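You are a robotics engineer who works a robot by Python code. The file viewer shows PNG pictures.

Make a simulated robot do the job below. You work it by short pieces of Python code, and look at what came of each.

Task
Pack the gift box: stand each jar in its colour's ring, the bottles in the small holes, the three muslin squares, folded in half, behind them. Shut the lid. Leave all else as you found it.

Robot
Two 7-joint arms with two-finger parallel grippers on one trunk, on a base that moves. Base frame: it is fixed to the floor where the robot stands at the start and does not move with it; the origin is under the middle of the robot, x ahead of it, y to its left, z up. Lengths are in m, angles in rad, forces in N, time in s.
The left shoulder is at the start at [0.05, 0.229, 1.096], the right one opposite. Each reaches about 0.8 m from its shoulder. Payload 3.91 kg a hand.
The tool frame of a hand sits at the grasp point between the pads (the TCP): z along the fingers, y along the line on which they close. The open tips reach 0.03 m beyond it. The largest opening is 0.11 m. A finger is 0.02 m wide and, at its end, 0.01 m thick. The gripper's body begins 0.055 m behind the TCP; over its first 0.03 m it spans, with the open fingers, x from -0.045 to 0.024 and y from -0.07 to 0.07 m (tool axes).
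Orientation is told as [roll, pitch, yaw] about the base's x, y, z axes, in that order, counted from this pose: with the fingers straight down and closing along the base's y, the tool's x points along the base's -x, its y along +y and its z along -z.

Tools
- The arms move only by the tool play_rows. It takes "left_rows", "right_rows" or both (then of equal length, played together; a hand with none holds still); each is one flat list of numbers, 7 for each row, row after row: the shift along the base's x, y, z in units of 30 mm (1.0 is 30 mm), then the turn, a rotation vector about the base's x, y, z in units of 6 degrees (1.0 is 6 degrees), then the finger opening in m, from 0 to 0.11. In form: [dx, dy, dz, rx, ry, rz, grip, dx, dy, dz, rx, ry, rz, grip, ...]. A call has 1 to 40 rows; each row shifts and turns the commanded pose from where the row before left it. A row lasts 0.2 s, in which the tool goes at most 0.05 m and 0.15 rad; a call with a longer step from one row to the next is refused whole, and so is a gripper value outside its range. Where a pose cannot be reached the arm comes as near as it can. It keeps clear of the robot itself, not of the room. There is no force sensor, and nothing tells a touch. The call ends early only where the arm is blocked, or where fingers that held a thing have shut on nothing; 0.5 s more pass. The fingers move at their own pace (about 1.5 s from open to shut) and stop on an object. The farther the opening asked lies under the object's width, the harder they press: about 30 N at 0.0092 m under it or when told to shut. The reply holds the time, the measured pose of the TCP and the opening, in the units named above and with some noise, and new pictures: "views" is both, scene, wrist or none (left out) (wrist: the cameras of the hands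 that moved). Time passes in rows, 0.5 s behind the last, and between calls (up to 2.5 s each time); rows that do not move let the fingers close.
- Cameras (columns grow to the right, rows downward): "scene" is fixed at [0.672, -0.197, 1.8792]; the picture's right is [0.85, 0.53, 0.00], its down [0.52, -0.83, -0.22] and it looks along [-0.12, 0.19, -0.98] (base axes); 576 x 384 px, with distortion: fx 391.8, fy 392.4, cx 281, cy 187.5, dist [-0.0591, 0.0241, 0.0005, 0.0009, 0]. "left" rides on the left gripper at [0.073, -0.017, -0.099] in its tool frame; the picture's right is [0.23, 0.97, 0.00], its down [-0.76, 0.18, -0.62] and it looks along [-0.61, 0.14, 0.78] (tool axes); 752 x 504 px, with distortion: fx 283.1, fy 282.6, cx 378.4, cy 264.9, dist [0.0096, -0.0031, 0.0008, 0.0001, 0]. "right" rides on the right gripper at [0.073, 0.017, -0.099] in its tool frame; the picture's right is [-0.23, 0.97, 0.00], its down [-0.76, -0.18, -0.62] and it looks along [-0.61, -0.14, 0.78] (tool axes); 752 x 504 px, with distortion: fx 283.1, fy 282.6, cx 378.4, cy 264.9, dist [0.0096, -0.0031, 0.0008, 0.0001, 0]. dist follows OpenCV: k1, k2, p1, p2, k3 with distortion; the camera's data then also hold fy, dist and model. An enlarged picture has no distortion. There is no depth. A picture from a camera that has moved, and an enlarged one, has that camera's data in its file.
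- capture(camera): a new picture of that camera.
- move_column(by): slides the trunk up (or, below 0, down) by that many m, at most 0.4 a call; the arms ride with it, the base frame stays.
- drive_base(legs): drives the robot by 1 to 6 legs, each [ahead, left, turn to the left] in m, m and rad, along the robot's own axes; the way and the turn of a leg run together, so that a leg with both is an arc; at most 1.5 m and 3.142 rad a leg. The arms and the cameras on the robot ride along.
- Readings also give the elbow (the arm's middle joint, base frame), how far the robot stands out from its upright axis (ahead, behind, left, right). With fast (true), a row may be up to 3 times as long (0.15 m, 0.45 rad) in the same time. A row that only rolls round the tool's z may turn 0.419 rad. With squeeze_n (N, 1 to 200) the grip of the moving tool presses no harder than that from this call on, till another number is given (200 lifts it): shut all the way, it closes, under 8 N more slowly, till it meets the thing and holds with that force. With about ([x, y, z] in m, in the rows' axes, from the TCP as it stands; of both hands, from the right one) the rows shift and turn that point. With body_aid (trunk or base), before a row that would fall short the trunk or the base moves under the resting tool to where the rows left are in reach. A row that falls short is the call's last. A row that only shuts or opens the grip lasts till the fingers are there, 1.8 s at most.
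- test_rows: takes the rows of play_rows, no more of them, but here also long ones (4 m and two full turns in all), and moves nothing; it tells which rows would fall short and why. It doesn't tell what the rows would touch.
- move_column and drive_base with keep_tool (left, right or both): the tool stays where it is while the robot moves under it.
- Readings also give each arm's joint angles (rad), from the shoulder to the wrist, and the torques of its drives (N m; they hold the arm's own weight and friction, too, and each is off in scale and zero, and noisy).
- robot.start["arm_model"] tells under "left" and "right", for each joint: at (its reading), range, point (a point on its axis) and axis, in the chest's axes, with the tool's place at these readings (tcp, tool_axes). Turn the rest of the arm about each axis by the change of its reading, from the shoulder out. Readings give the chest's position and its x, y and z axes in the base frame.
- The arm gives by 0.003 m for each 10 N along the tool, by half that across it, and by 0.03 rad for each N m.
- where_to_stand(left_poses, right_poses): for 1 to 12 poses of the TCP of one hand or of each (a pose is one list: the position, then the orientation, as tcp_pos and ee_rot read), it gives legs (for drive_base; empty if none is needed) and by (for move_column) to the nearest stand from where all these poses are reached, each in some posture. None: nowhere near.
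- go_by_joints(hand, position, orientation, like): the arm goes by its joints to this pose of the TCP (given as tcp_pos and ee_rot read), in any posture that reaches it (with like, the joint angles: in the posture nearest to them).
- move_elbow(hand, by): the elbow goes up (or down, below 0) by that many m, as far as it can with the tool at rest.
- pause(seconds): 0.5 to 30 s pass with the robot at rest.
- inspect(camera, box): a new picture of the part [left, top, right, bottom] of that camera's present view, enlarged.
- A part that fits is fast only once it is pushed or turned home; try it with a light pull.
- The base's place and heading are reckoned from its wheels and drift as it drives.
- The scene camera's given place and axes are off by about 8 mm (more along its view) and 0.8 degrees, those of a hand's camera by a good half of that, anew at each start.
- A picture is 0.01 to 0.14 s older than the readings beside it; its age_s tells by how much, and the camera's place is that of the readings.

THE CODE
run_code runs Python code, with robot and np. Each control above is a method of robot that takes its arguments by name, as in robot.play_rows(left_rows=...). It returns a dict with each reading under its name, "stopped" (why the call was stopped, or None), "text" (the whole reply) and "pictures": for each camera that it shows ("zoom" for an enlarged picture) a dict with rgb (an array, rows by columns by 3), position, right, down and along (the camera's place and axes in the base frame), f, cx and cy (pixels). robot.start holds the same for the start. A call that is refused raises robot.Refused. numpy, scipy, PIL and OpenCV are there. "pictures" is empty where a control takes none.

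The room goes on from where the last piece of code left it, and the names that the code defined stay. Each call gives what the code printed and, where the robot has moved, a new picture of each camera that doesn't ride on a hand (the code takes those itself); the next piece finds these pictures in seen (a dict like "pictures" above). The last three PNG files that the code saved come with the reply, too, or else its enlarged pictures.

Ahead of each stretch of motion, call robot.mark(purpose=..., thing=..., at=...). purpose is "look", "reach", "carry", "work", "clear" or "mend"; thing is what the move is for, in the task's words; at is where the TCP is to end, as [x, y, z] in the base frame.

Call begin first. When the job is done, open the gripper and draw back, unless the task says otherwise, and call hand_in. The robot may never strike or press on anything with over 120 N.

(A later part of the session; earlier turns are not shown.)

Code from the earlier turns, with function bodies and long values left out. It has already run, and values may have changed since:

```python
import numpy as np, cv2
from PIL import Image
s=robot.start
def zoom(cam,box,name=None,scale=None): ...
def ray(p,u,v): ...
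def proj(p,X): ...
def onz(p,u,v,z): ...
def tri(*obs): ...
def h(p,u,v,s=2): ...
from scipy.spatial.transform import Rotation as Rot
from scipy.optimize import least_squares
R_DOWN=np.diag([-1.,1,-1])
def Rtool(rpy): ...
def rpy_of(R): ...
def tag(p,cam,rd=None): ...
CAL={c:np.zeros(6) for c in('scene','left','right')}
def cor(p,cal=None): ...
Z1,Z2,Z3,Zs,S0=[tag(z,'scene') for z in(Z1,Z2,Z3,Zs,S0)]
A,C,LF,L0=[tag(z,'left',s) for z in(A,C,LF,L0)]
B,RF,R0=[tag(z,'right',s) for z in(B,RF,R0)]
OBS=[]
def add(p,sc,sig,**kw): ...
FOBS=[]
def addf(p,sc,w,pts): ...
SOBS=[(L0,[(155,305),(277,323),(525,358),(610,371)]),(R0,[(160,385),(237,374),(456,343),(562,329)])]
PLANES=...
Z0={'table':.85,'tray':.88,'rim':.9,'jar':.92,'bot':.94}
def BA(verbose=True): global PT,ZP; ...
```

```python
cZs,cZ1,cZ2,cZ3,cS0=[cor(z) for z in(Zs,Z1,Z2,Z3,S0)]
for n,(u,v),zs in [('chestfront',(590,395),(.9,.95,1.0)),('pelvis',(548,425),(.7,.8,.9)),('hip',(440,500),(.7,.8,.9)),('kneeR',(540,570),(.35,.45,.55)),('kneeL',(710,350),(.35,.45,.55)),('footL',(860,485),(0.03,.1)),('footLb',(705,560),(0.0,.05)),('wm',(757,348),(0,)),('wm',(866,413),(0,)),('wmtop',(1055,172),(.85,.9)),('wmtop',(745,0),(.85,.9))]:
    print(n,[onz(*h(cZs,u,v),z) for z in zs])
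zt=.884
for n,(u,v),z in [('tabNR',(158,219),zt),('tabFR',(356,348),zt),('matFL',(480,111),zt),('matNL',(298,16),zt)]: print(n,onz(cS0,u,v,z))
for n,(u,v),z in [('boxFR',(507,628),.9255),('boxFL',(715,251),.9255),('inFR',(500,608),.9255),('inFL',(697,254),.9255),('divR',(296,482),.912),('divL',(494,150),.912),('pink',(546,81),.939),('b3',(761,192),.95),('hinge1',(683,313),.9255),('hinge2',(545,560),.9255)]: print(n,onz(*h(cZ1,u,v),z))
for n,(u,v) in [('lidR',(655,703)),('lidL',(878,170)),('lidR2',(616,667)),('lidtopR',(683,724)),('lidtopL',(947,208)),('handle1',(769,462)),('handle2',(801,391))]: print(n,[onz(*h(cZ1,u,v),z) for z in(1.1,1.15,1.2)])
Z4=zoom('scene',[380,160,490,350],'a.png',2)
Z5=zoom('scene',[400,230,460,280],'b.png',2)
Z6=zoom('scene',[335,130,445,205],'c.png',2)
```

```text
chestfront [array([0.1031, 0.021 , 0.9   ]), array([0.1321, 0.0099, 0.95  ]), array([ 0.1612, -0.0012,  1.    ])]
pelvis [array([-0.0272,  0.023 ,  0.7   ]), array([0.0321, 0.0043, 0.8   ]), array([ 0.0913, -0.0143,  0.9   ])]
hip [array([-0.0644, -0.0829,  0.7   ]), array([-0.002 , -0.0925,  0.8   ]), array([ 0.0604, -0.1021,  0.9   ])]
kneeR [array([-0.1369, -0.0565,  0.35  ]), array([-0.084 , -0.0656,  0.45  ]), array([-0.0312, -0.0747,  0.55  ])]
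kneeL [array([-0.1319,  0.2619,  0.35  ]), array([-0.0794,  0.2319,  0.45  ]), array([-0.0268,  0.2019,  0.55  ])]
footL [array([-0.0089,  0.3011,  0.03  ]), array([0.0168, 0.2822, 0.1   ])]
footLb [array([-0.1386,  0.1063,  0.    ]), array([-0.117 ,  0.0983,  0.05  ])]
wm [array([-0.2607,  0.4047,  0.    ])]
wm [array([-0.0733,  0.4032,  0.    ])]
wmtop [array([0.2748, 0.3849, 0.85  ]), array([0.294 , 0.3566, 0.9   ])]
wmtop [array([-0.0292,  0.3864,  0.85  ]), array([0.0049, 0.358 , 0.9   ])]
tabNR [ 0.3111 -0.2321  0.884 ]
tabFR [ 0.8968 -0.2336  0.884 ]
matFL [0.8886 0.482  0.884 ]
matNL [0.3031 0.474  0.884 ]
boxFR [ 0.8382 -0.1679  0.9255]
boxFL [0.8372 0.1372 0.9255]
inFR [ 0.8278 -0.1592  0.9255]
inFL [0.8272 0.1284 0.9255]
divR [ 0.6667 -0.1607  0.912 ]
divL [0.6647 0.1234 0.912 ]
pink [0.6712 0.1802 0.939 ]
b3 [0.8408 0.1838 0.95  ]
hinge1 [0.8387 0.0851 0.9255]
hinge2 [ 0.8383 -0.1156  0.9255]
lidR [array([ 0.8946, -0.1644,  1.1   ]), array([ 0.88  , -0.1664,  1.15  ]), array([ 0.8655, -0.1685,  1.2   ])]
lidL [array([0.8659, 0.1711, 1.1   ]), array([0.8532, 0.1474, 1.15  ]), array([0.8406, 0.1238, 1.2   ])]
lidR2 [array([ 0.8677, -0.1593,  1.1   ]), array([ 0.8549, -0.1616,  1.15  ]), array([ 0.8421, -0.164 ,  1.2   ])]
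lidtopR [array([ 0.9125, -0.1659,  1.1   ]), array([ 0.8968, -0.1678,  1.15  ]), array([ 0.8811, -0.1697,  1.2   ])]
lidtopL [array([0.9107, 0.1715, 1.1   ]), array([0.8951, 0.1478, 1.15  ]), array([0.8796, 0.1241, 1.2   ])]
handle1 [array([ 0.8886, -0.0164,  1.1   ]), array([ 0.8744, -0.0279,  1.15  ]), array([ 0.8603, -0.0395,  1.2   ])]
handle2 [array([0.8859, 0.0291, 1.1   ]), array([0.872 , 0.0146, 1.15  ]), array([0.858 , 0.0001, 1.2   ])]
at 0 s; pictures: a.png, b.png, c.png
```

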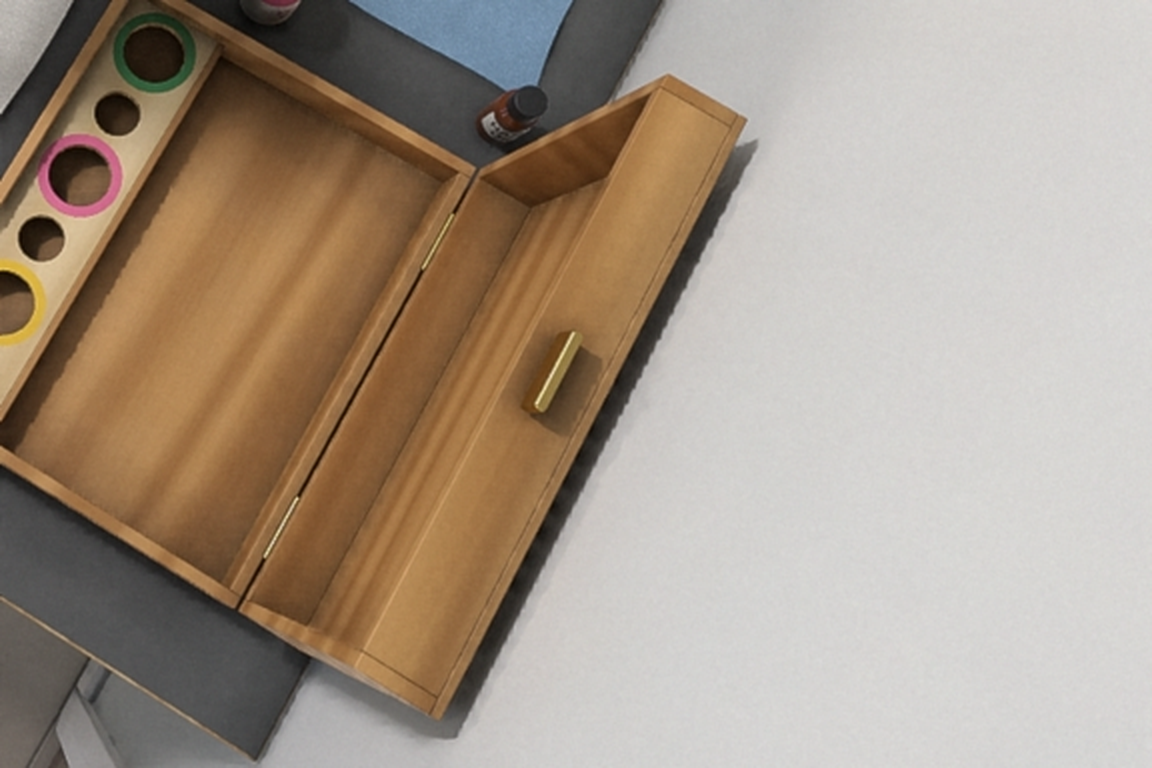

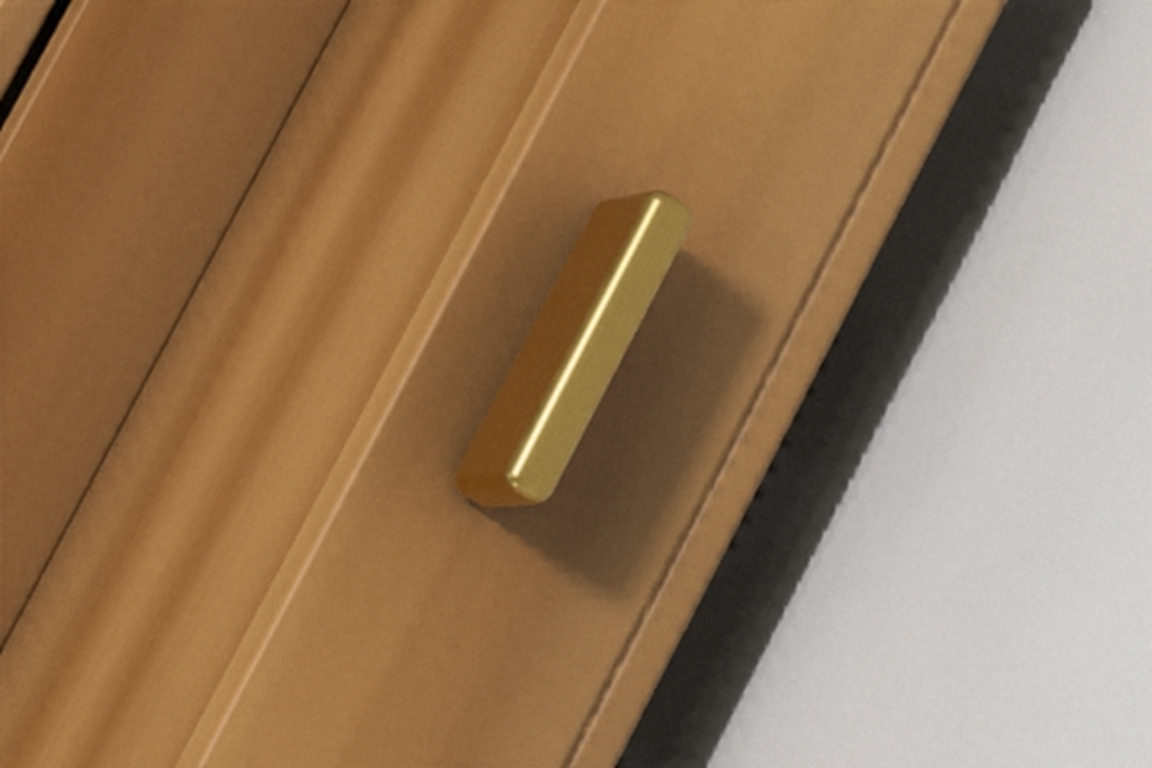

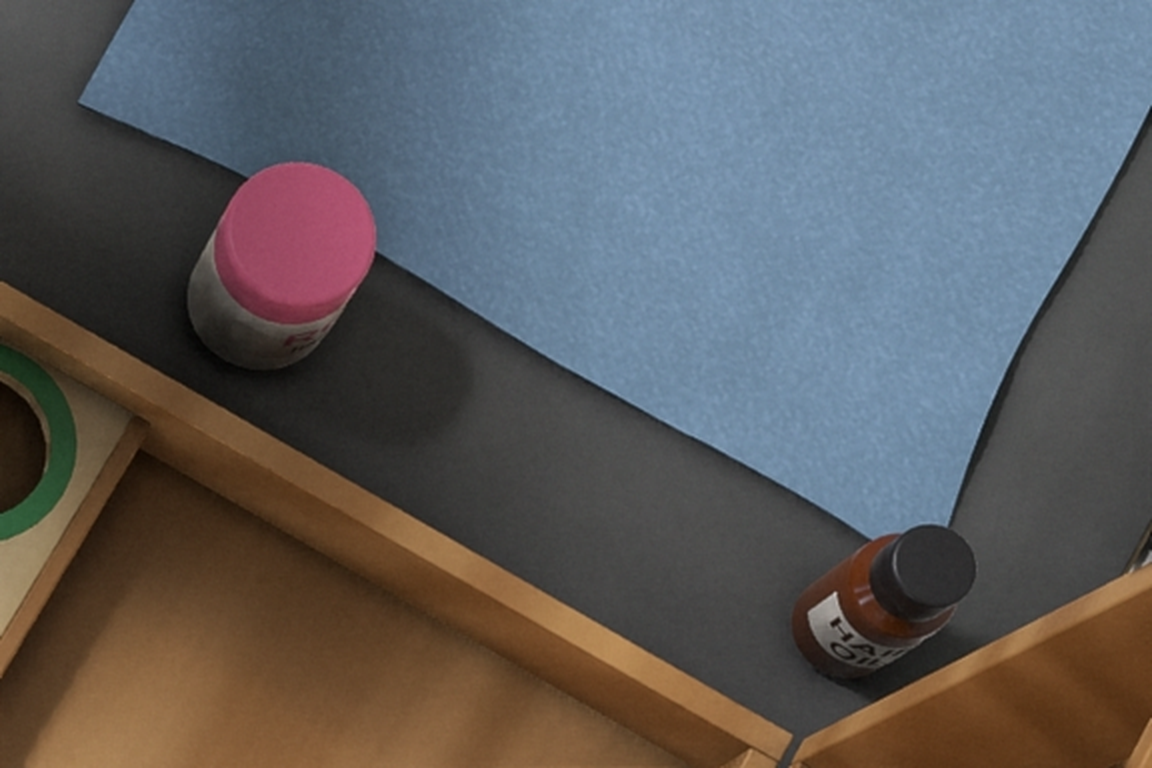

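```python
ST=dict(s)
def upd(r):
    for k,v in r.items():
        if k not in('pictures','text','stopped'): ST[k]=v
    return r
def pose(hand): return np.array(ST[hand+'_tcp_pos']),Rtool(ST[hand+'_ee_rot'])
def RR(yaw=0,pitch=0,roll=0):
    # yaw about the vertical first, then lean: pitch>0 points the fingers ahead (+x), roll>0 points them left (+y)
    return (Rot.from_rotvec([np.radians(roll),-np.radians(pitch),0])*Rot.from_euler('z',yaw,degrees=True)).as_matrix()@R_DOWN
def longrows(hand,wps,base=(0,0,0),grip=.06):
    p,R=pose(hand);rows=[]
    b0=ST['robot x, y, heading']
    Q=Rot.from_euler('z',b0[2]-base[2]).as_matrix()
    for P,Rn in wps:
        P=Q@(np.array(P)-[base[0],base[1],0])+[b0[0],b0[1],0];Rn=Q@Rn
        rows+=list((P-p)/.03)+list(Rot.from_matrix(Rn@R.T).as_rotvec()/np.radians(6))+[grip];p,R=P,Rn
    return [float(x) for x in rows]
def trial(base,left=None,right=None):
    kw={}
    if left: kw['left_rows']=longrows('left',left,base)
    if right: kw['right_rows']=longrows('right',right,base)
    r=robot.test_rows(**kw); print(r['text'][:900]); return r
b=(0.08,0.04,0)
r=trial(b,left=[([.671,.18,1.03],RR()),([.671,.18,.955],RR()),([.671,.18,1.01],RR()),([.628,.006,1.01],RR()),([.628,.006,.96],RR())])
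print(r.keys())
r=trial(b,right=[([.53,-.183,1.03],RR()),([.53,-.183,.955],RR()),([.53,-.183,1.02],RR()),([.628,.1,1.02],RR()),([.628,.1,.96],RR()),([.628,.1,1.02],RR()),([.455,-.087,1.02],RR()),([.455,-.087,.955],RR()),([.63,-.087,1.0],RR()),([.354,-.168,1.03],RR()),([.354,-.168,.965],RR()),([.63,-.135,1.03],RR()),([.63,-.135,.97],RR())])
```

```text
every row is in reach
dict_keys(['stopped', 'text', 'every row is in reach', 'pictures'])
every row is in reach
at 0 s; pictures: scene
```

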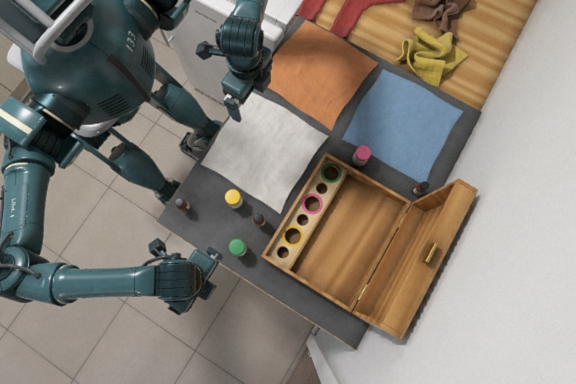

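```python
for b in [(0.08,0.04,0),(0.15,0.08,0.1)]:
    print('BASE',b)
    for pit in (25,40):
        R=RR(0,pit); tip=np.array([.841,.184,.94]); t=tip-R[:,2]*.024
        print('b3',pit);trial(b,left=[(t+[-.05,0,.06],R),(t,R),(t+[0,0,.06],R),(t+[-.213,-.131,.06],R),(t+[-.213,-.131,.0],R)])
    for nm,xm,y0 in(('white',.445,.07),('orange',.448,.345),('blue',.725,.33)):
        print(nm)
        RL,RRr=RR(90,0,-12),RR(-90,0,12)
        RL2,RR2=RR(90,25,-12),RR(-90,25,12)
        trial(b,left=[([xm,y0+.11,1.05],RL),([xm,y0+.11,.914],RL),([xm,y0+.11,1.1],RL),([.78,.095,1.1],RL2),([.78,.095,1.02],RL2),([.68,.095,.93],RR(90,12,-12))],
              right=[([xm,y0-.11,1.05],RRr),([xm,y0-.11,.914],RRr),([xm,y0-.11,1.1],RRr),([.78,-.125,1.1],RR2),([.78,-.125,1.02],RR2),([.68,-.125,.93],RR(-90,12,12))])
```

```text
BASE (0.08, 0.04, 0)
b3 25
left hand would fall short: row 2, 3 (row 2: the arm is stretched; short by 0.025 m and 0.0 rad; another posture of the arm reaches the last pose; with body_aid the robot looks for a place from which the rows are in reach)
b3 40
every row is in reach
white
every row is in reach
orange
every row is in reach
blue
left hand would fall short: row 1, 2, 3, 4 (row 1: the arm is stretched; short by 0.046 m and 0.175 rad; another posture of the arm reaches the last pose; with body_aid the robot looks for a place from which the rows are in reach)
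right hand would fall short: row 1, 2, 3, 4 (row 1: the arm is stretched; short by 0.177 m and 0.593 rad; another posture of the arm reaches the last pose; with body_aid the robot looks for a place from which the rows are in reach)
BASE (0.15, 0.08, 0.1)
b3 25
every row is in reach
b3 40
every row is in reach
white
every row is in reach
orange
every row is in reach
blue
right hand would fall short: row 3 (row 3: joint 2 at its end (1 is at the shoulder); short by 0.046 m and 0.0 rad; another posture of the arm reaches the last pose; with body_aid the robot looks for a place from which the rows are in reach)
at 0 s; pictures: scene
```

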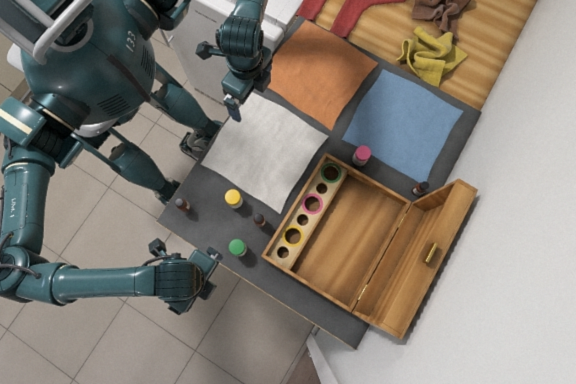

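```python
robot.mark(purpose='reach',thing='pink jar and green jar',at=[.671,.18,.955])
r=upd(robot.drive_base(legs=[[0.08,0.04,0.0]],keep_tool='right'));print(r['text'])
def cap(c):
    r=upd(robot.capture(camera=c)); return tag(r['pictures'][c],c,ST)
def zm(c,box,name=None,sc=1):
    r=upd(robot.inspect(camera=c,box=[int(x) for x in box])); p=tag(r['pictures']['zoom'],c,ST)
    if name: save(p,name,sc)
    return p
def save(p,name,sc=1,pts=None):
    im=p['rgb'].copy()
    if sc!=1: im=cv2.resize(im,None,fx=sc,fy=sc,interpolation=cv2.INTER_CUBIC)
    if pts is not None:
        q=cor(p); pts=np.atleast_2d(pts); ok=(pts-q['position'])@q['along']>.02
        for u,v in proj(q,pts[ok]):
            if abs(u)<3000 and abs(v)<3000: cv2.circle(im,(int(round((u+.5)*sc-.5)),int(round((v+.5)*sc-.5))),2,(0,255,255),-1)
    Image.fromarray(im).save(name)
L1=cap('left');R1=cap('right')
save(L1,'a.png',1.5,list(PT.values()));save(R1,'b.png',1.5,list(PT.values()))
print(robot.capture(camera='left').keys())
```

```text
t: 2.5
left_tcp_pos: [0.4821, 0.1426, 1.1206]
left_ee_rot: [-0.004, 0.009, 0.0]
left_width: 0.11
left_joint angles: [2.135, 0.543, -1.593, 1.705, -1.04, 1.765, -1.93]
left_joint torques: [9.62, -0.41, 5.51, -1.76, 0.01, 0.01, 0.03]
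left_elbow: [0.3641, 0.411, 1.2429]
right_tcp_pos: [0.5211, -0.2836, 1.0463]
right_ee_rot: [-0.002, -0.002, 0.0]
right_width: 0.11
right_joint angles: [2.058, 1.063, -1.756, 1.735, -1.3, 1.772, -2.466]
right_joint torques: [10.5, -3.96, 6.85, -2.7, 0.07, 0.0, -0.06]
right_elbow: [0.2801, -0.4522, 1.171]
trunk travel left (down, up): [-0.316, 0.187]
robot x, y, heading: [0.0803, 0.039, -0.001]
stands out: [0.49, 0.3, 0.43, 0.56]
chest position: [0.0807, 0.0384, 1.096]
chest axes: [[1.0, -0.0005, -0.0003], [0.0005, 1.0, 0.0001], [0.0003, -0.0001, 1.0]]
dict_keys(['stopped', 'text', 'taken', 'pictures'])
at 3 s; pictures: scene, a.png, b.png
```

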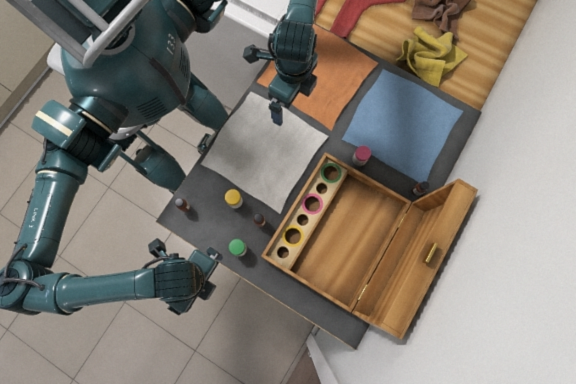

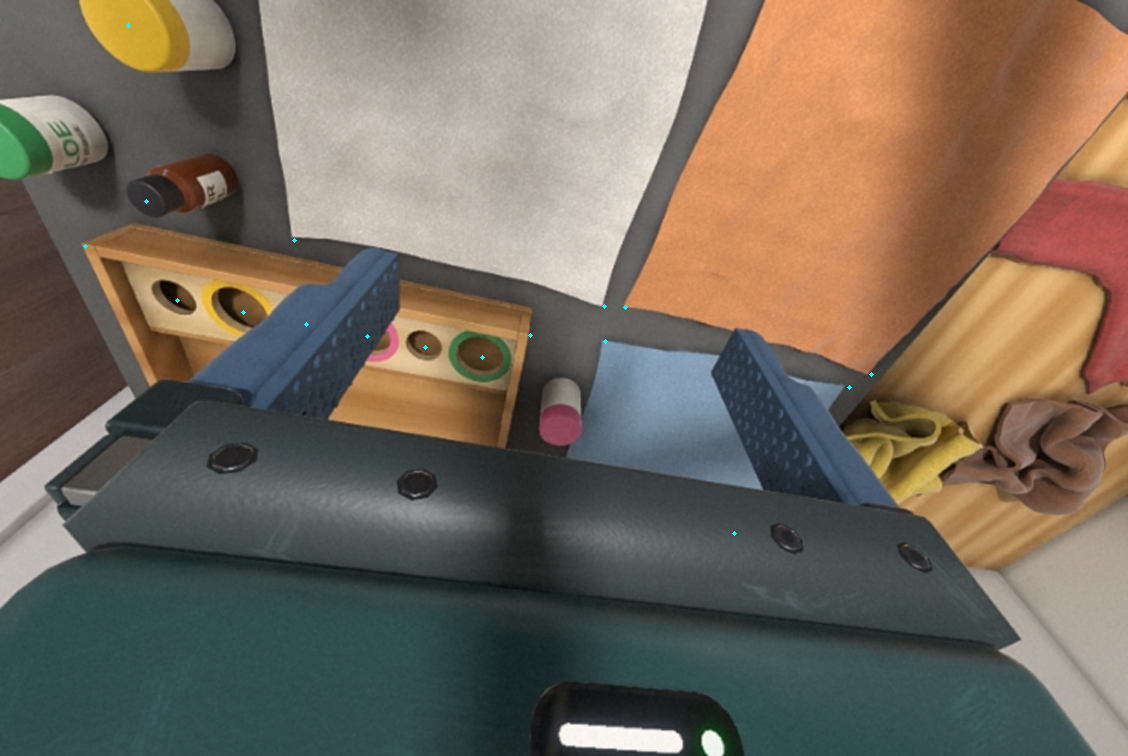

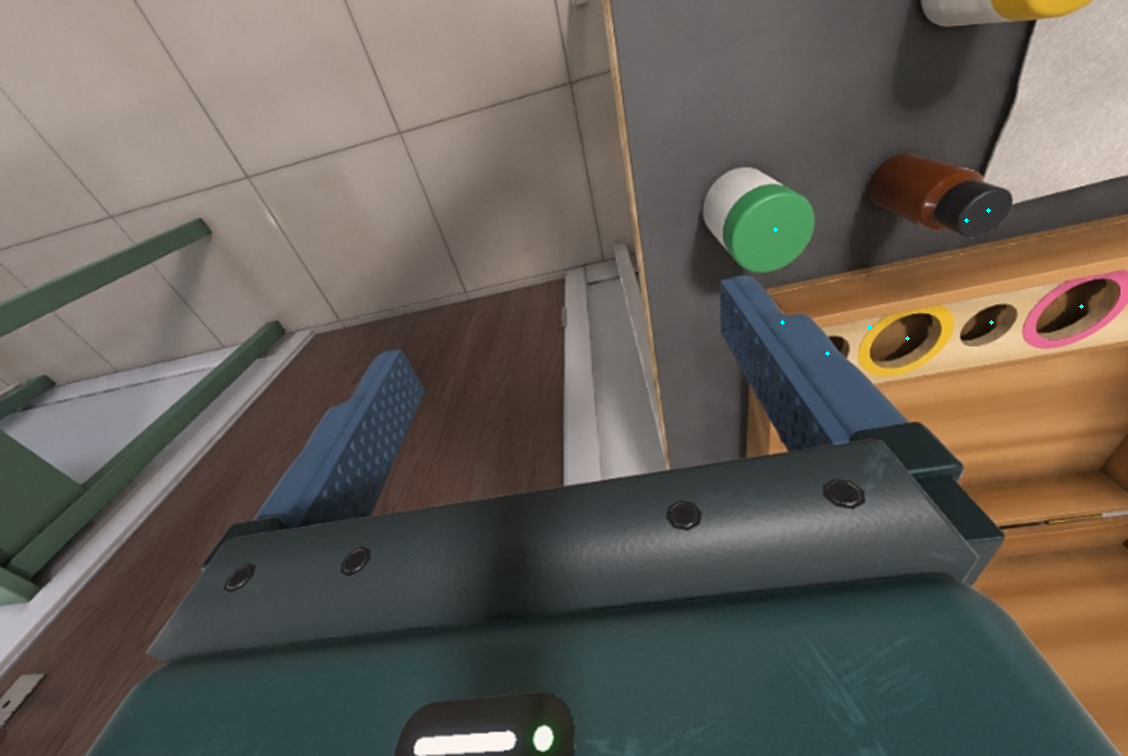

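```python
from scipy.spatial.transform import Slerp
CMD={hd:[*pose(hd),0.11] for hd in('left','right')}
def W(p,R=None,g=None,v=.04,n=None): return dict(p=np.array(p,float),R=R,g=g,v=v,n=n)
def seglens(hand,wps,w=.125):
    p,R,g=CMD[hand];T=[];K=[(p,R,g)]
    for q in wps:
        Rn=R if q['R'] is None else q['R']; gn=g if q['g'] is None else q['g']
        t=max(np.linalg.norm(q['p']-p)/q['v'],Rot.from_matrix(Rn@R.T).magnitude()/w,1e-3)
        if q['n']: t=max(t,q['n'])
        T.append(t);p,R,g=q['p'],Rn,gn;K.append((p,R,g))
    return np.array(T),K
def sample(T,K,N,sm):
    tt=np.r_[0,np.cumsum(T)]; ts=np.arange(0,N+1)*1.0
    sub=np.linspace(-sm,0,9) if sm>0 else np.array([0.])
    P=np.array([k[0] for k in K]);G=np.array([k[2] for k in K]);sl=Slerp(tt,Rot.from_matrix([k[1] for k in K]))
    out=[]
    for t in ts:
        u=np.clip(t+sub,0,tt[-1])
        out.append((np.array([np.interp(u,tt,P[:,i]).mean() for i in range(3)]),sl(u).mean().as_matrix(),float(np.interp(min(t,tt[-1]),tt,G))))
    return out
def mkrows(left=None,right=None,sync=False,sm=1.5):
    D={hd:seglens(hd,w) for hd,w in(('left',left),('right',right)) if w}
    if sync:
        T=np.maximum(D['left'][0],D['right'][0]);D={hd:(T,D[hd][1]) for hd in D}
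    tot=max(d[0].sum() for d in D.values());N=int(np.ceil(tot+sm-1e-6));k=(N-sm)/tot
    rows={};ends={}
    for hd,(T,K) in D.items():
        S=sample(T*k,K,N,sm);rw=[]
        for a,b in zip(S[:-1],S[1:]):
            rw+=list((b[0]-a[0])/.03)+list(Rot.from_matrix(b[1]@a[1].T).as_rotvec()/np.radians(6))+[min(.11,max(0,b[2]))]
        rows[hd+'_rows']=[float(x) for x in rw];ends[hd]=list(S[-1])
    return rows,ends,N
def show(hands=('left','right')):
    for hd in hands:
        p,R=pose(hd);print(hd,p,'err',(p-CMD[hd][0])*1000,'rot',Rot.from_matrix(R@CMD[hd][1].T).as_rotvec(),'w',ST[hd+'_width'],'q',ST[hd+'_joint angles'],'tq',ST[hd+'_joint torques'])
def go(left=None,right=None,sync=False,sm=1.5,test=True,**kw):
    rows,ends,N=mkrows(left,right,sync,sm)
    if test:
        t=robot.test_rows(**rows)
        if 'every row is in reach' not in t['text']: print('NOT MOVED',t['text']);raise RuntimeError('reach')
    r=upd(robot.play_rows(**rows,**kw))
    for hd in ends: CMD[hd]=ends[hd]
    print('rows',N,'t',ST['t'],'stopped',r['stopped']);show(list(ends))
    if r['stopped']: print(r['text']); raise RuntimeError('stopped')
    return r
def grip(left=None,right=None,**kw):
    rows={}
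    for hd,g in(('left',left),('right',right)):
        if g is not None: rows[hd+'_rows']=[0,0,0,0,0,0,float(g)];CMD[hd][2]=g
    r=upd(robot.play_rows(**rows,**kw));print('grip',r['stopped']);show([k[:-5] for k in rows]);return r
robot.mark(purpose='reach',thing='pink jar (left hand) and green jar (right hand)',at=[.671,.18,.954])
go(left=[W([.665,.18,1.01],RR(),.06)],right=[W([.53,-.183,1.01],RR(),.06,v=.025)])
L2=cap('left');R2=cap('right')
save(L2,'a.png',1.5,list(PT.values()));save(R2,'b.png',1.5,list(PT.values()))
```

```text
rows 7 t 4.4 stopped None
left [0.6648 0.18   1.01  ] err [-0.2  0.   0. ] rot [0.002 0.005 0.002] w 0.0598 q [1.845, 0.333, -1.74, 1.018, -1.309, 1.646, -2.468] tq [13.15, 0.92, 5.14, -0.7, -0.04, -0.1, 0.05]
right [ 0.5296 -0.1827  1.0103] err [-0.4  0.3  0.3] rot [ 0.002  0.003 -0.   ] w 0.0601 q [1.958, 0.85, -1.742, 1.787, -1.293, 1.635, -2.218] tq [11.71, -1.23, 6.94, -2.6, 0.06, -0.01, -0.06]
at 4 s; pictures: scene, a.png, b.png
```

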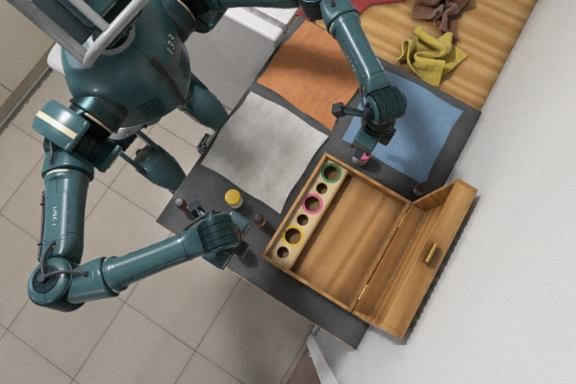

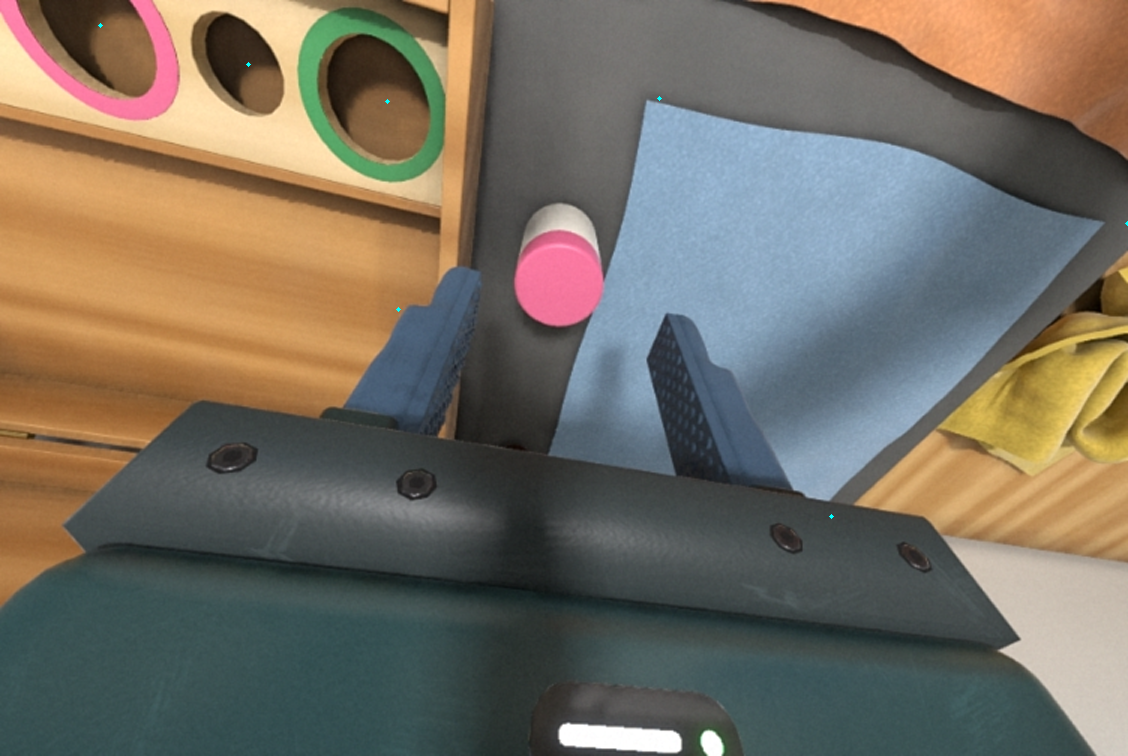

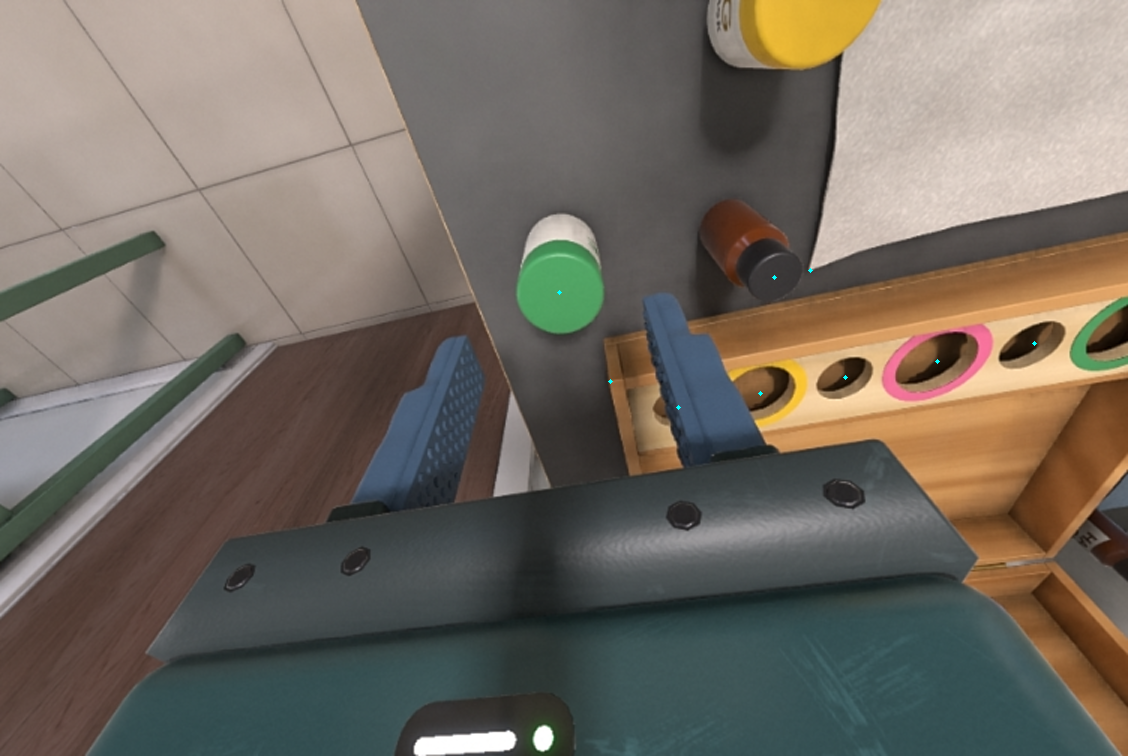

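```python
add(L1,1.5,1,b2=(145,197),yellow=(124,24),boxNR=(83,245),wFR=(291,237),h1=(174,297),yring=(239,307),h3=(424,345),gring=(480,355),boxNL=(530,333),wFL=(604,306),oFR=(626,306),bNR=(603,341),pink=(560,425),oFL=(869,374),bNL=(845,386))
add(L2,1.5,1.2,h3=(239,63),gring=(373,97),bNR=(647,100),pink=(559,286),bNL=(1104,220))
add(R1,1.5,1.2,green=(773,229),b2=(984,210),yring=(906,340),h2=(989,325),pring=(1079,310))
add(R2,1.5,1,green=(560,292),b2=(774,276),wFR=(809,270),boxNR=(609,382),h2=(844,378),pring=(937,362),h3=(1032,344))
add(Z1,2,1,pink=(546,81),b3=(761,192))
addf(L2,1.5,.06,[(481,272)]); FOBS.pop()
PLANES['jar'].append('pink');PLANES['bot'].append('b3')
import inspect as _i
BA()
Lz=zm('left',[270,110,480,260],'a.png',1.5);Rz=zm('right',[270,110,480,260],'b.png',1.5)
```

```text
yring left [0.8309 1.7379]
pink left [0.2154 3.0965]
cost 25.921906742034896 {'scene': array([-0.001 , -0.0021,  0.0056,  0.0158, -0.0069,  0.0046]), 'left': array([-0.0012,  0.0033,  0.007 , -0.0132,  0.0009, -0.0039]), 'right': array([ 0.0035, -0.0018, -0.0001, -0.0023, -0.0008, -0.0007])} [ 0.0096  0.03    0.      0.023  -0.0623  0.025   0.0454] {'table': np.float64(0.884024200524166), 'tray': np.float64(0.9122113352800967), 'rim': np.float64(0.925691208573046), 'jar': np.float64(0.9386998368517756), 'bot': np.float64(0.9490425372354816)}
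left [0.402 0.104 1.12 ] [ 0.0015 -0.0005 -0.0004 -0.0014 -0.0021  0.0012]
left [0.482 0.143 1.121] [ 0.0007  0.     -0.0003 -0.0012 -0.0027  0.0006]
left [0.665 0.18  1.01 ] [-0.0006  0.0017  0.0014  0.0056  0.0011 -0.0002]
right [ 0.521 -0.284  1.046] [-0.0001  0.0004 -0.     -0.0007  0.0016  0.0016]
right [ 0.521 -0.282  1.046] [-0.0011 -0.0008 -0.0005 -0.0007 -0.0005 -0.0014]
right [ 0.53  -0.183  1.01 ] [-0.0002 -0.0007  0.      0.0008 -0.0002  0.0001]
b1 [ 0.3537 -0.1685  0.949 ]
b2 [ 0.5378 -0.0996  0.949 ]
b3 [0.8412 0.1817 0.949 ]
bFL [0.8495 0.453  0.884 ]
bNL [0.5998 0.4471 0.8833]
bNR [0.6054 0.203  0.8839]
boxNL [0.589  0.1352 0.9256]
boxNR [ 0.5909 -0.1714  0.9258]
green [ 0.5297 -0.1837  0.9387]
gring [0.6274 0.0986 0.9124]
h1 [ 0.6292 -0.1358  0.9122]
h2 [ 0.6289 -0.042   0.912 ]
h3 [0.6283 0.052  0.912 ]
oFL [0.5813 0.4591 0.8843]
oFR [0.568  0.2109 0.8836]
oNL [0.3308 0.4728 0.8842]
oNR [0.3204 0.2254 0.884 ]
pink [0.6721 0.1792 0.9386]
pring [0.6286 0.0052 0.9123]
wFL [0.5716 0.1928 0.8844]
wFR [ 0.5722 -0.0555  0.8845]
wNL [0.3208 0.1946 0.884 ]
wNR [ 0.3201 -0.0534  0.884 ]
yellow [ 0.4554 -0.088   0.9388]
yring [ 0.6287 -0.0888  0.9123]
at 4 s; pictures: a.png, b.png
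```

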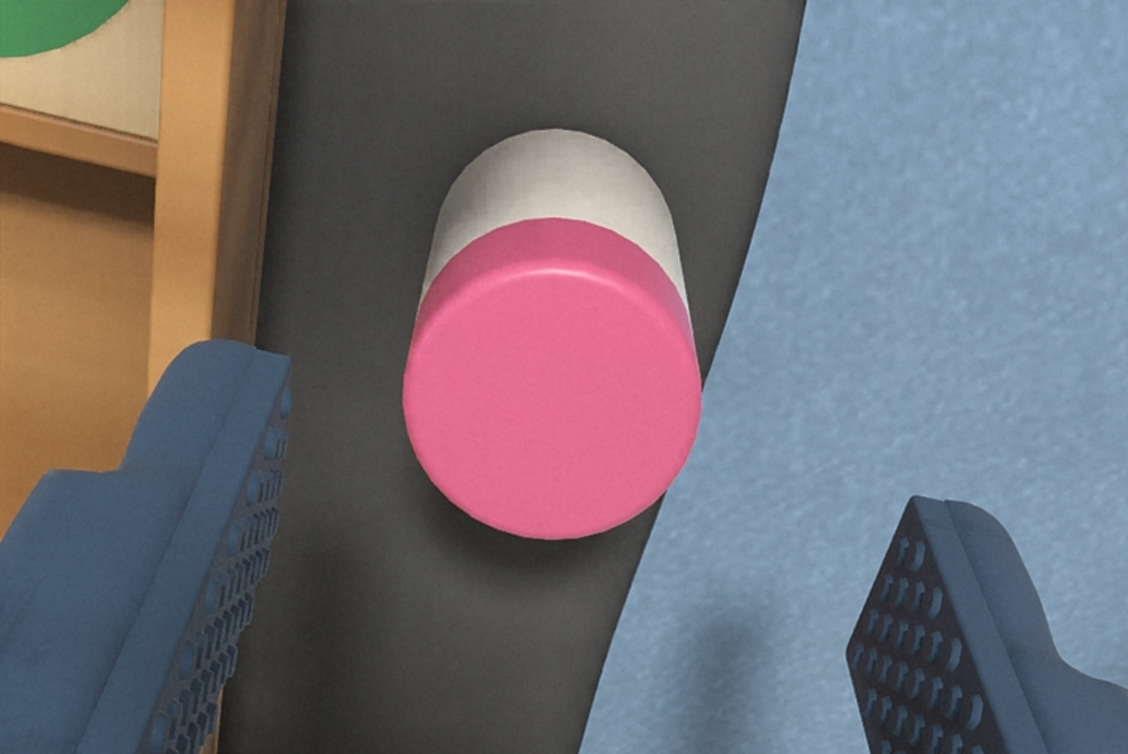

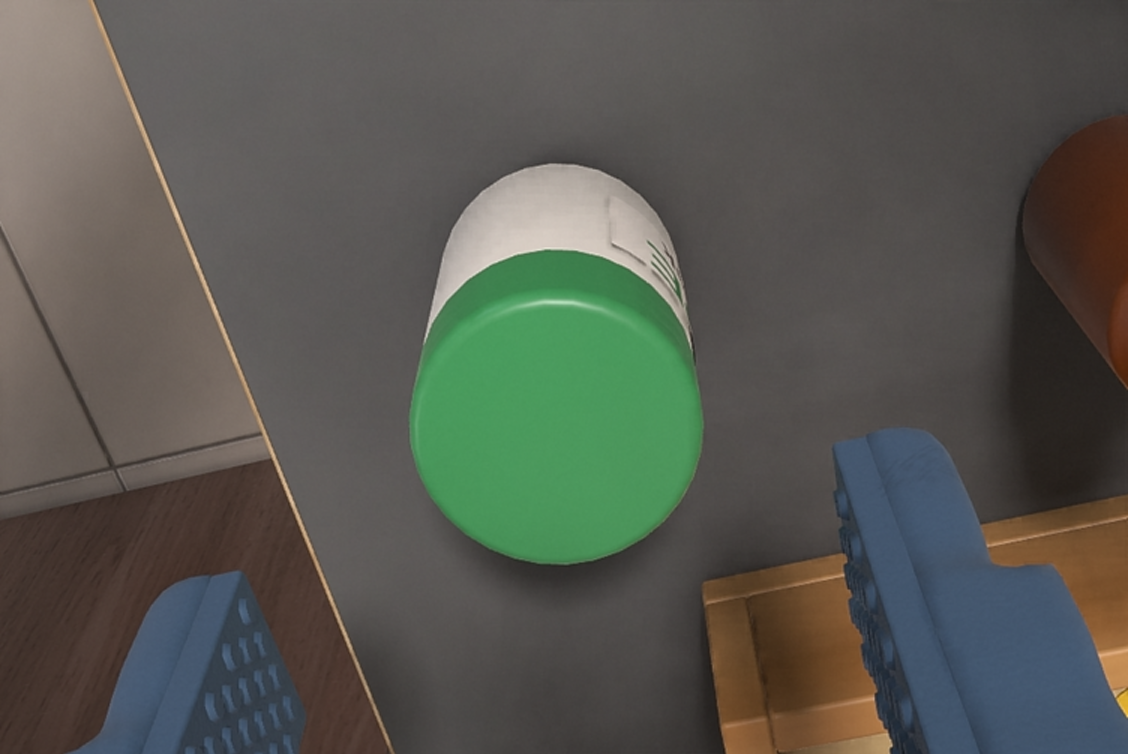

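```python
def circ(p,sc,pts,z,r=None):
    q=cor(p);X=np.array([onz(*h(q,u,v,sc),z)[:2] for u,v in pts])
    f=lambda x:np.linalg.norm(X-x[:2],axis=1)-(r or x[2])
    x=least_squares(f,np.r_[X.mean(0),.015] if r is None else X.mean(0),x_scale=.01).x
    return x,np.abs(f(x)).max()
print(circ(Lz,1.5,[(403,395),(701,390),(553,539),(445,499),(660,495)],.9375),circ(Lz,1.5,[(553,217),(470,245),(635,245)],.9255,.0187),circ(Lz,1.5,[(557,128),(470,170),(640,165)],.8855,.0187))
print(circ(Rz,1.5,[(410,425),(703,425),(556,564),(452,523),(662,523)],.9375),circ(Rz,1.5,[(557,250),(475,274),(640,275)],.9255,.0187),circ(Rz,1.5,[(557,163),(475,198),(640,198)],.8855,.0187))
for p,pts in((Lz,[(291,356),(914,496),(846,656)]),(Rz,[(240,571),(306,711),(833,447)])):
    q=cor(p)
    for u,v in pts: print(p['R'].T@(onz(*h(q,u,v,1.5),p['t'][2]-.03)-p['t']))
```

```text
(array([0.6737, 0.1775, 0.0187]), np.float64(0.0002452482639350474)) (array([0.673 , 0.1775]), np.float64(0.00018792702418056126)) (array([0.6732, 0.1777]), np.float64(0.0003323651481700503))
(array([ 0.5319, -0.1831,  0.0188]), np.float64(5.998952790380388e-05)) (array([ 0.5309, -0.1828]), np.float64(9.673033653762389e-05)) (array([ 0.5313, -0.1833]), np.float64(0.0001470870851379251))
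[ 0.0094 -0.0304  0.03  ]
[0.0091 0.0303 0.0301]
[-0.0102  0.0303  0.03  ]
[ 0.0098 -0.0304  0.03  ]
[-0.0085 -0.0299  0.0299]
[0.0096 0.0305 0.0301]
at 4 s; pictures: none, as the robot has not moved
```

```python
go(left=[W([.6733,.1776,.985],None,.052,v=.025),W([.6733,.1776,.954],v=.018)],right=[W([.5314,-.1831,.985],None,.052,v=.025),W([.5314,-.1831,.954],v=.018)])
grip(left=0.0,right=0.0,squeeze_n=20)
L3=cap('left');R3=cap('right');save(L3,'a.png');save(R3,'b.png')
```

```text
rows 5 t 5.8 stopped None
left [0.6734 0.1778 0.9534] err [ 0.1  0.2 -0.6] rot [0.002 0.004 0.003] w 0.0517 q [1.752, 0.325, -1.763, 1.011, -1.354, 1.553, -2.47] tq [12.96, 0.84, 5.15, -0.47, 0.0, -0.07, 0.01]
right [ 0.5309 -0.1831  0.9536] err [-0.5  0.  -0.4] rot [ 0.002  0.003 -0.   ] w 0.0517 q [1.88, 0.862, -1.813, 1.827, -1.375, 1.517, -2.206] tq [12.37, -0.95, 7.0, -1.95, 0.02, -0.01, -0.05]
grip None
left [0.6733 0.1782 0.9545] err [0.  0.6 0.5] rot [0.002 0.004 0.003] w 0.0367 q [1.754, 0.325, -1.763, 1.011, -1.353, 1.555, -2.471] tq [13.36, 0.41, 5.25, -0.71, 0.01, -0.02, 0.01]
right [ 0.5308 -0.1832  0.9536] err [-0.6 -0.1 -0.4] rot [ 0.002  0.003 -0.   ] w 0.0 q [1.88, 0.862, -1.813, 1.829, -1.375, 1.517, -2.206] tq [12.23, -1.42, 7.11, -2.12, 0.05, -0.02, -0.01]
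at 8 s; pictures: scene, a.png, b.png
```

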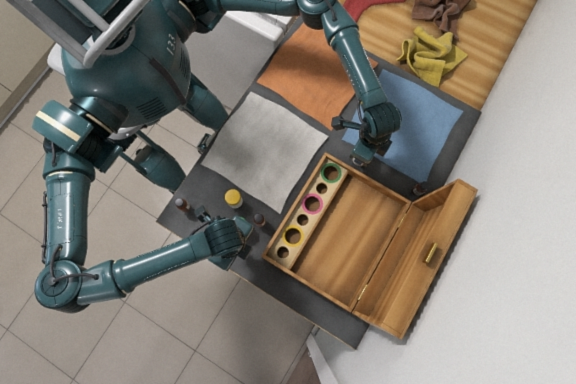

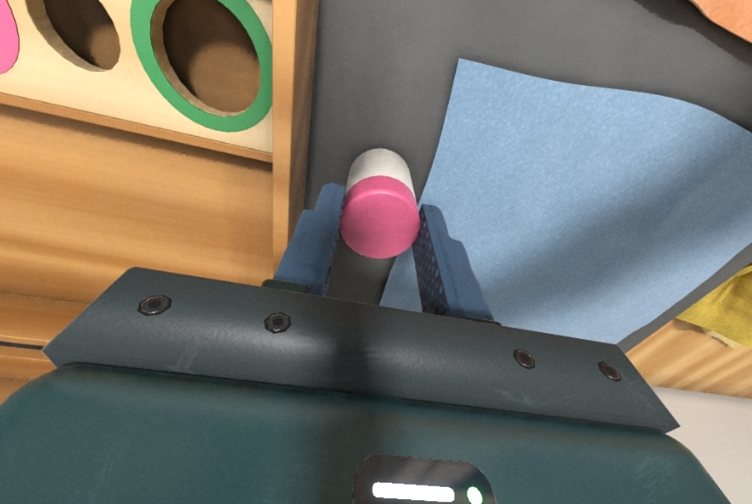

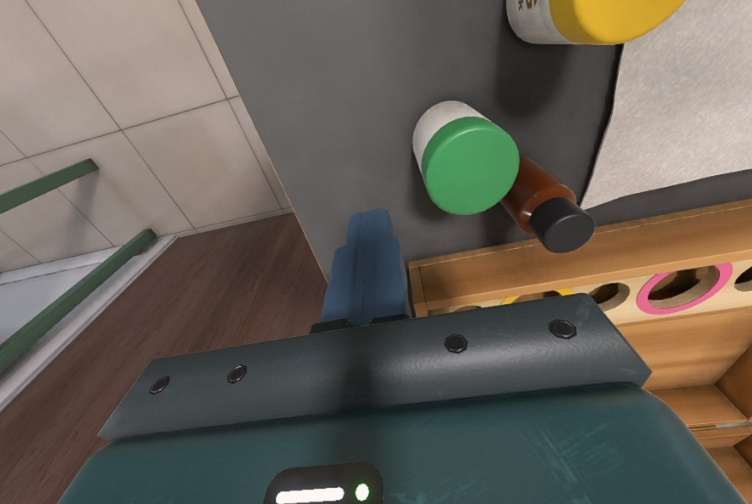

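```python
Lz=zm('left',[270,130,480,280],'a.png',1.5);Rz=zm('right',[330,90,600,270],'b.png',1.5);Sz=zm('scene',[190,170,310,270],'c.png',2)
```

```text
at 8 s; pictures: a.png, b.png, c.png
```

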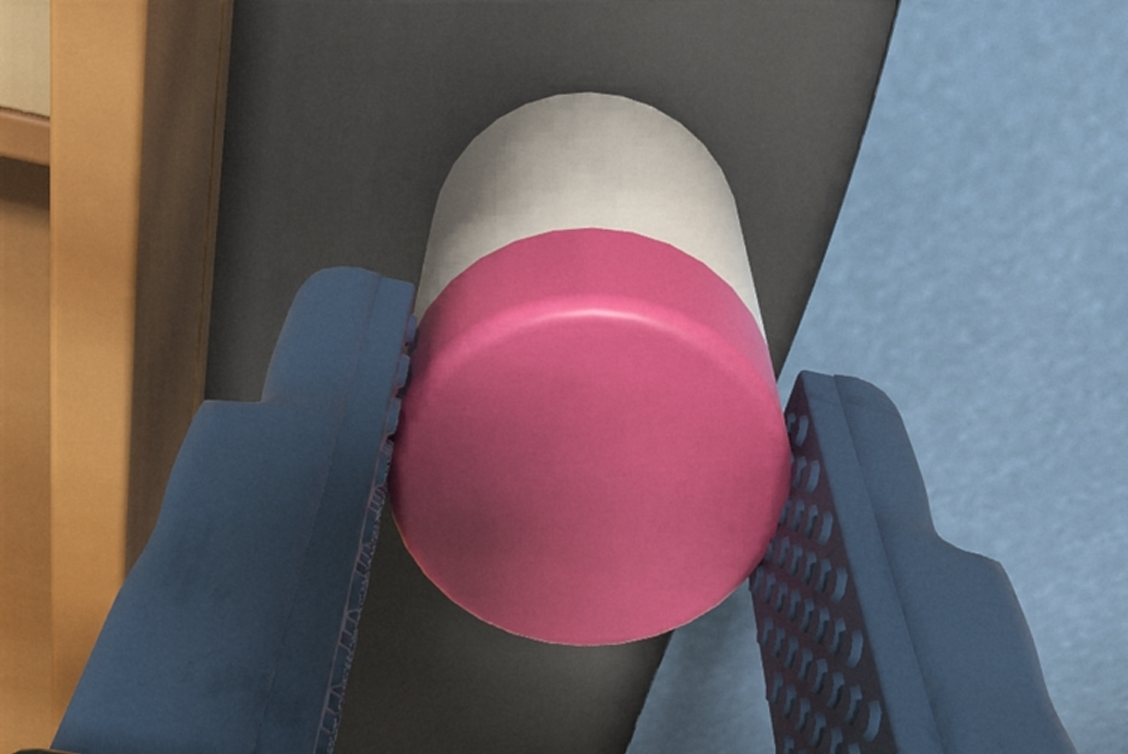

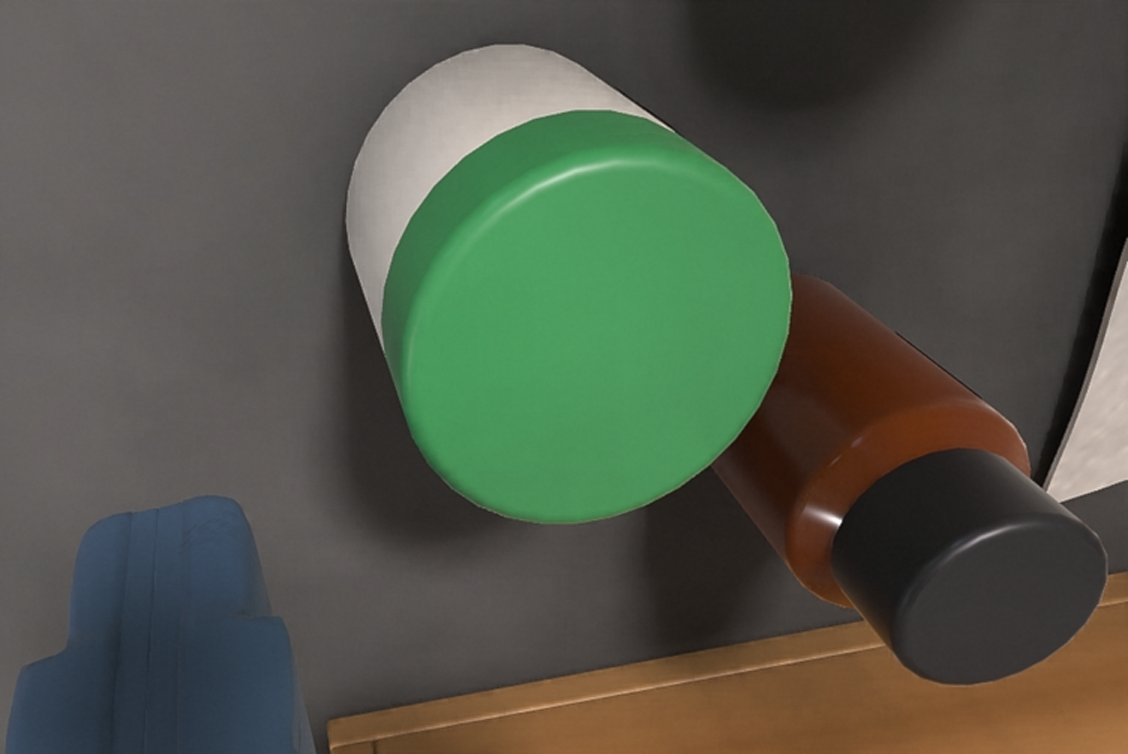

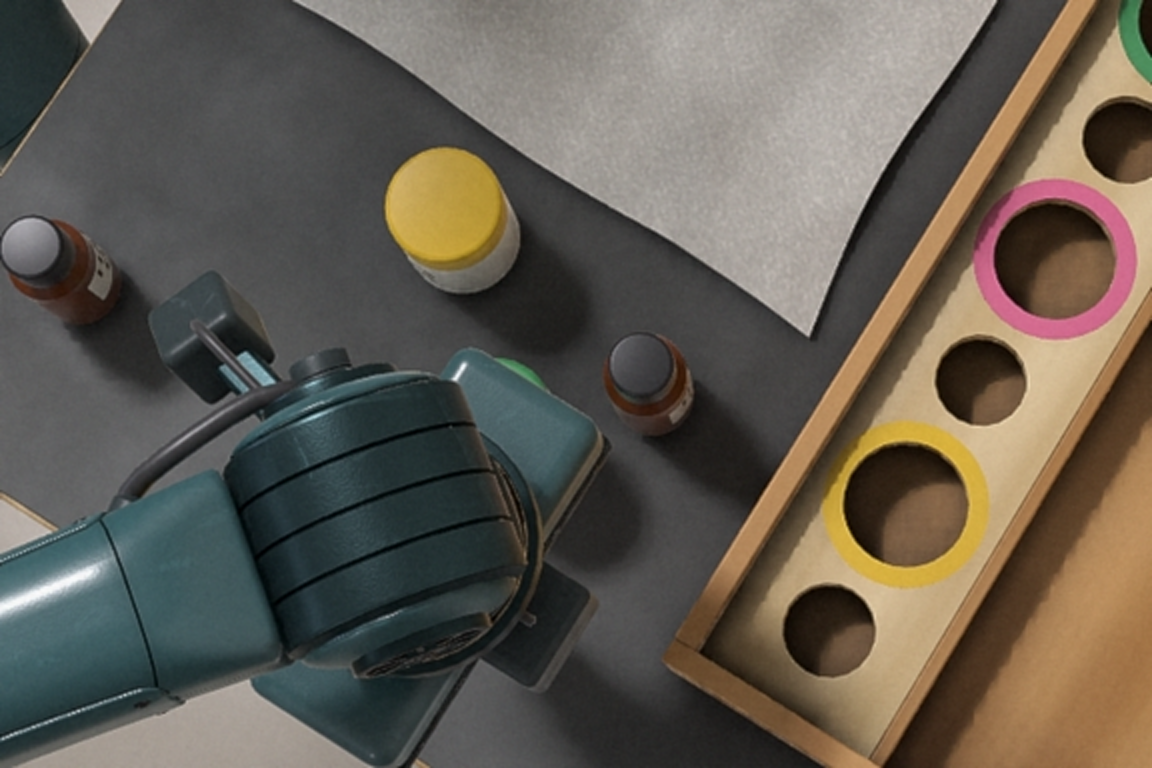

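```python
def circ3(p,sc,pts,r,z0):
    q=cor(p)
    def f(x):
        X=np.array([onz(*h(q,u,v,sc),x[2])[:2] for u,v in pts]); return np.linalg.norm(X-x[:2],axis=1)-r
    x0=np.r_[circ(p,sc,pts,z0,r)[0],z0]; x=least_squares(f,x0,x_scale=.01).x
    return x,np.abs(f(x)).max(),p['R'].T@(x-p['t'])
pp=[(390,470),(791,470),(592,645),(440,582),(735,590),(510,630),(670,632)]
print('pink',circ(Lz,1.5,pp,.9375),circ3(Lz,1.5,pp,.0187,.9375))
print(circ3(Lz,1.5,[(593,228),(470,270),(700,260),(752,315),(425,315)],.0187,.925),circ3(Lz,1.5,[(590,92),(470,140),(700,137),(737,195),(440,185)],.0187,.885))
gp=[(791,295),(760,200),(765,395),(700,473),(560,523),(470,495),(415,435)]
print('green',circ(Rz,1.5,gp,.9375),circ3(Rz,1.5,gp,.0187,.9375))
print(circ3(Rz,1.5,[(347,220),(375,125),(440,62),(510,44),(550,49)],.0187,.885))
print('b2',circ(Rz,1.5,[(1107,565),(1080,630),(970,685),(910,668),(1085,520)],.948))
```

```text
pink (array([0.6739, 0.1781, 0.0183]), np.float64(0.0002450272984530419)) (array([0.6755, 0.1784, 0.9349]), np.float64(0.0002515960288582801), array([-0.0022,  0.0002,  0.0196]))
(array([0.6745, 0.1781, 0.9218]), np.float64(0.00017484701933628832), array([-0.0013, -0.0002,  0.0327])) (array([0.6723, 0.1774, 0.8889]), np.float64(3.8157548137490727e-05), array([ 0.0007, -0.001 ,  0.0656]))
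green (array([ 0.5074, -0.1351,  0.0185]), np.float64(0.0002522234680795189)) (array([ 0.5079, -0.1348,  0.9363]), np.float64(0.0002560545674456377), array([0.0228, 0.0484, 0.0174]))
(array([ 0.5071, -0.1354,  0.8856]), np.float64(7.827447513226657e-05), array([0.0235, 0.0476, 0.0681]))
b2 (array([ 0.5388, -0.0979,  0.0103]), np.float64(0.0002760621053385995))
at 8 s; pictures: none, as the robot has not moved
```

```python
robot.mark(purpose='carry',thing='pink jar',at=[.629,.005,.961])
go(left=[W([.6733,.1776,1.02],v=.03),W([.629,.02,1.022]),W([.629,.004,1.005],v=.02)])
L4=cap('left');Lz=zm('left',[230,60,530,270],'a.png',1.5);save(L4,'b.png',1.5,list(PT.values()))
```

```text
rows 9 t 10.0 stopped None
left [0.6287 0.0043 1.0055] err [-0.3  0.3  0.5] rot [-0.001  0.002  0.004] w 0.0367 q [1.831, -0.063, -1.71, 0.85, -1.271, 1.627, -2.234] tq [12.47, 1.93, 4.55, -0.9, 0.03, -0.1, 0.01]
at 10 s; pictures: scene, a.png, b.png
```

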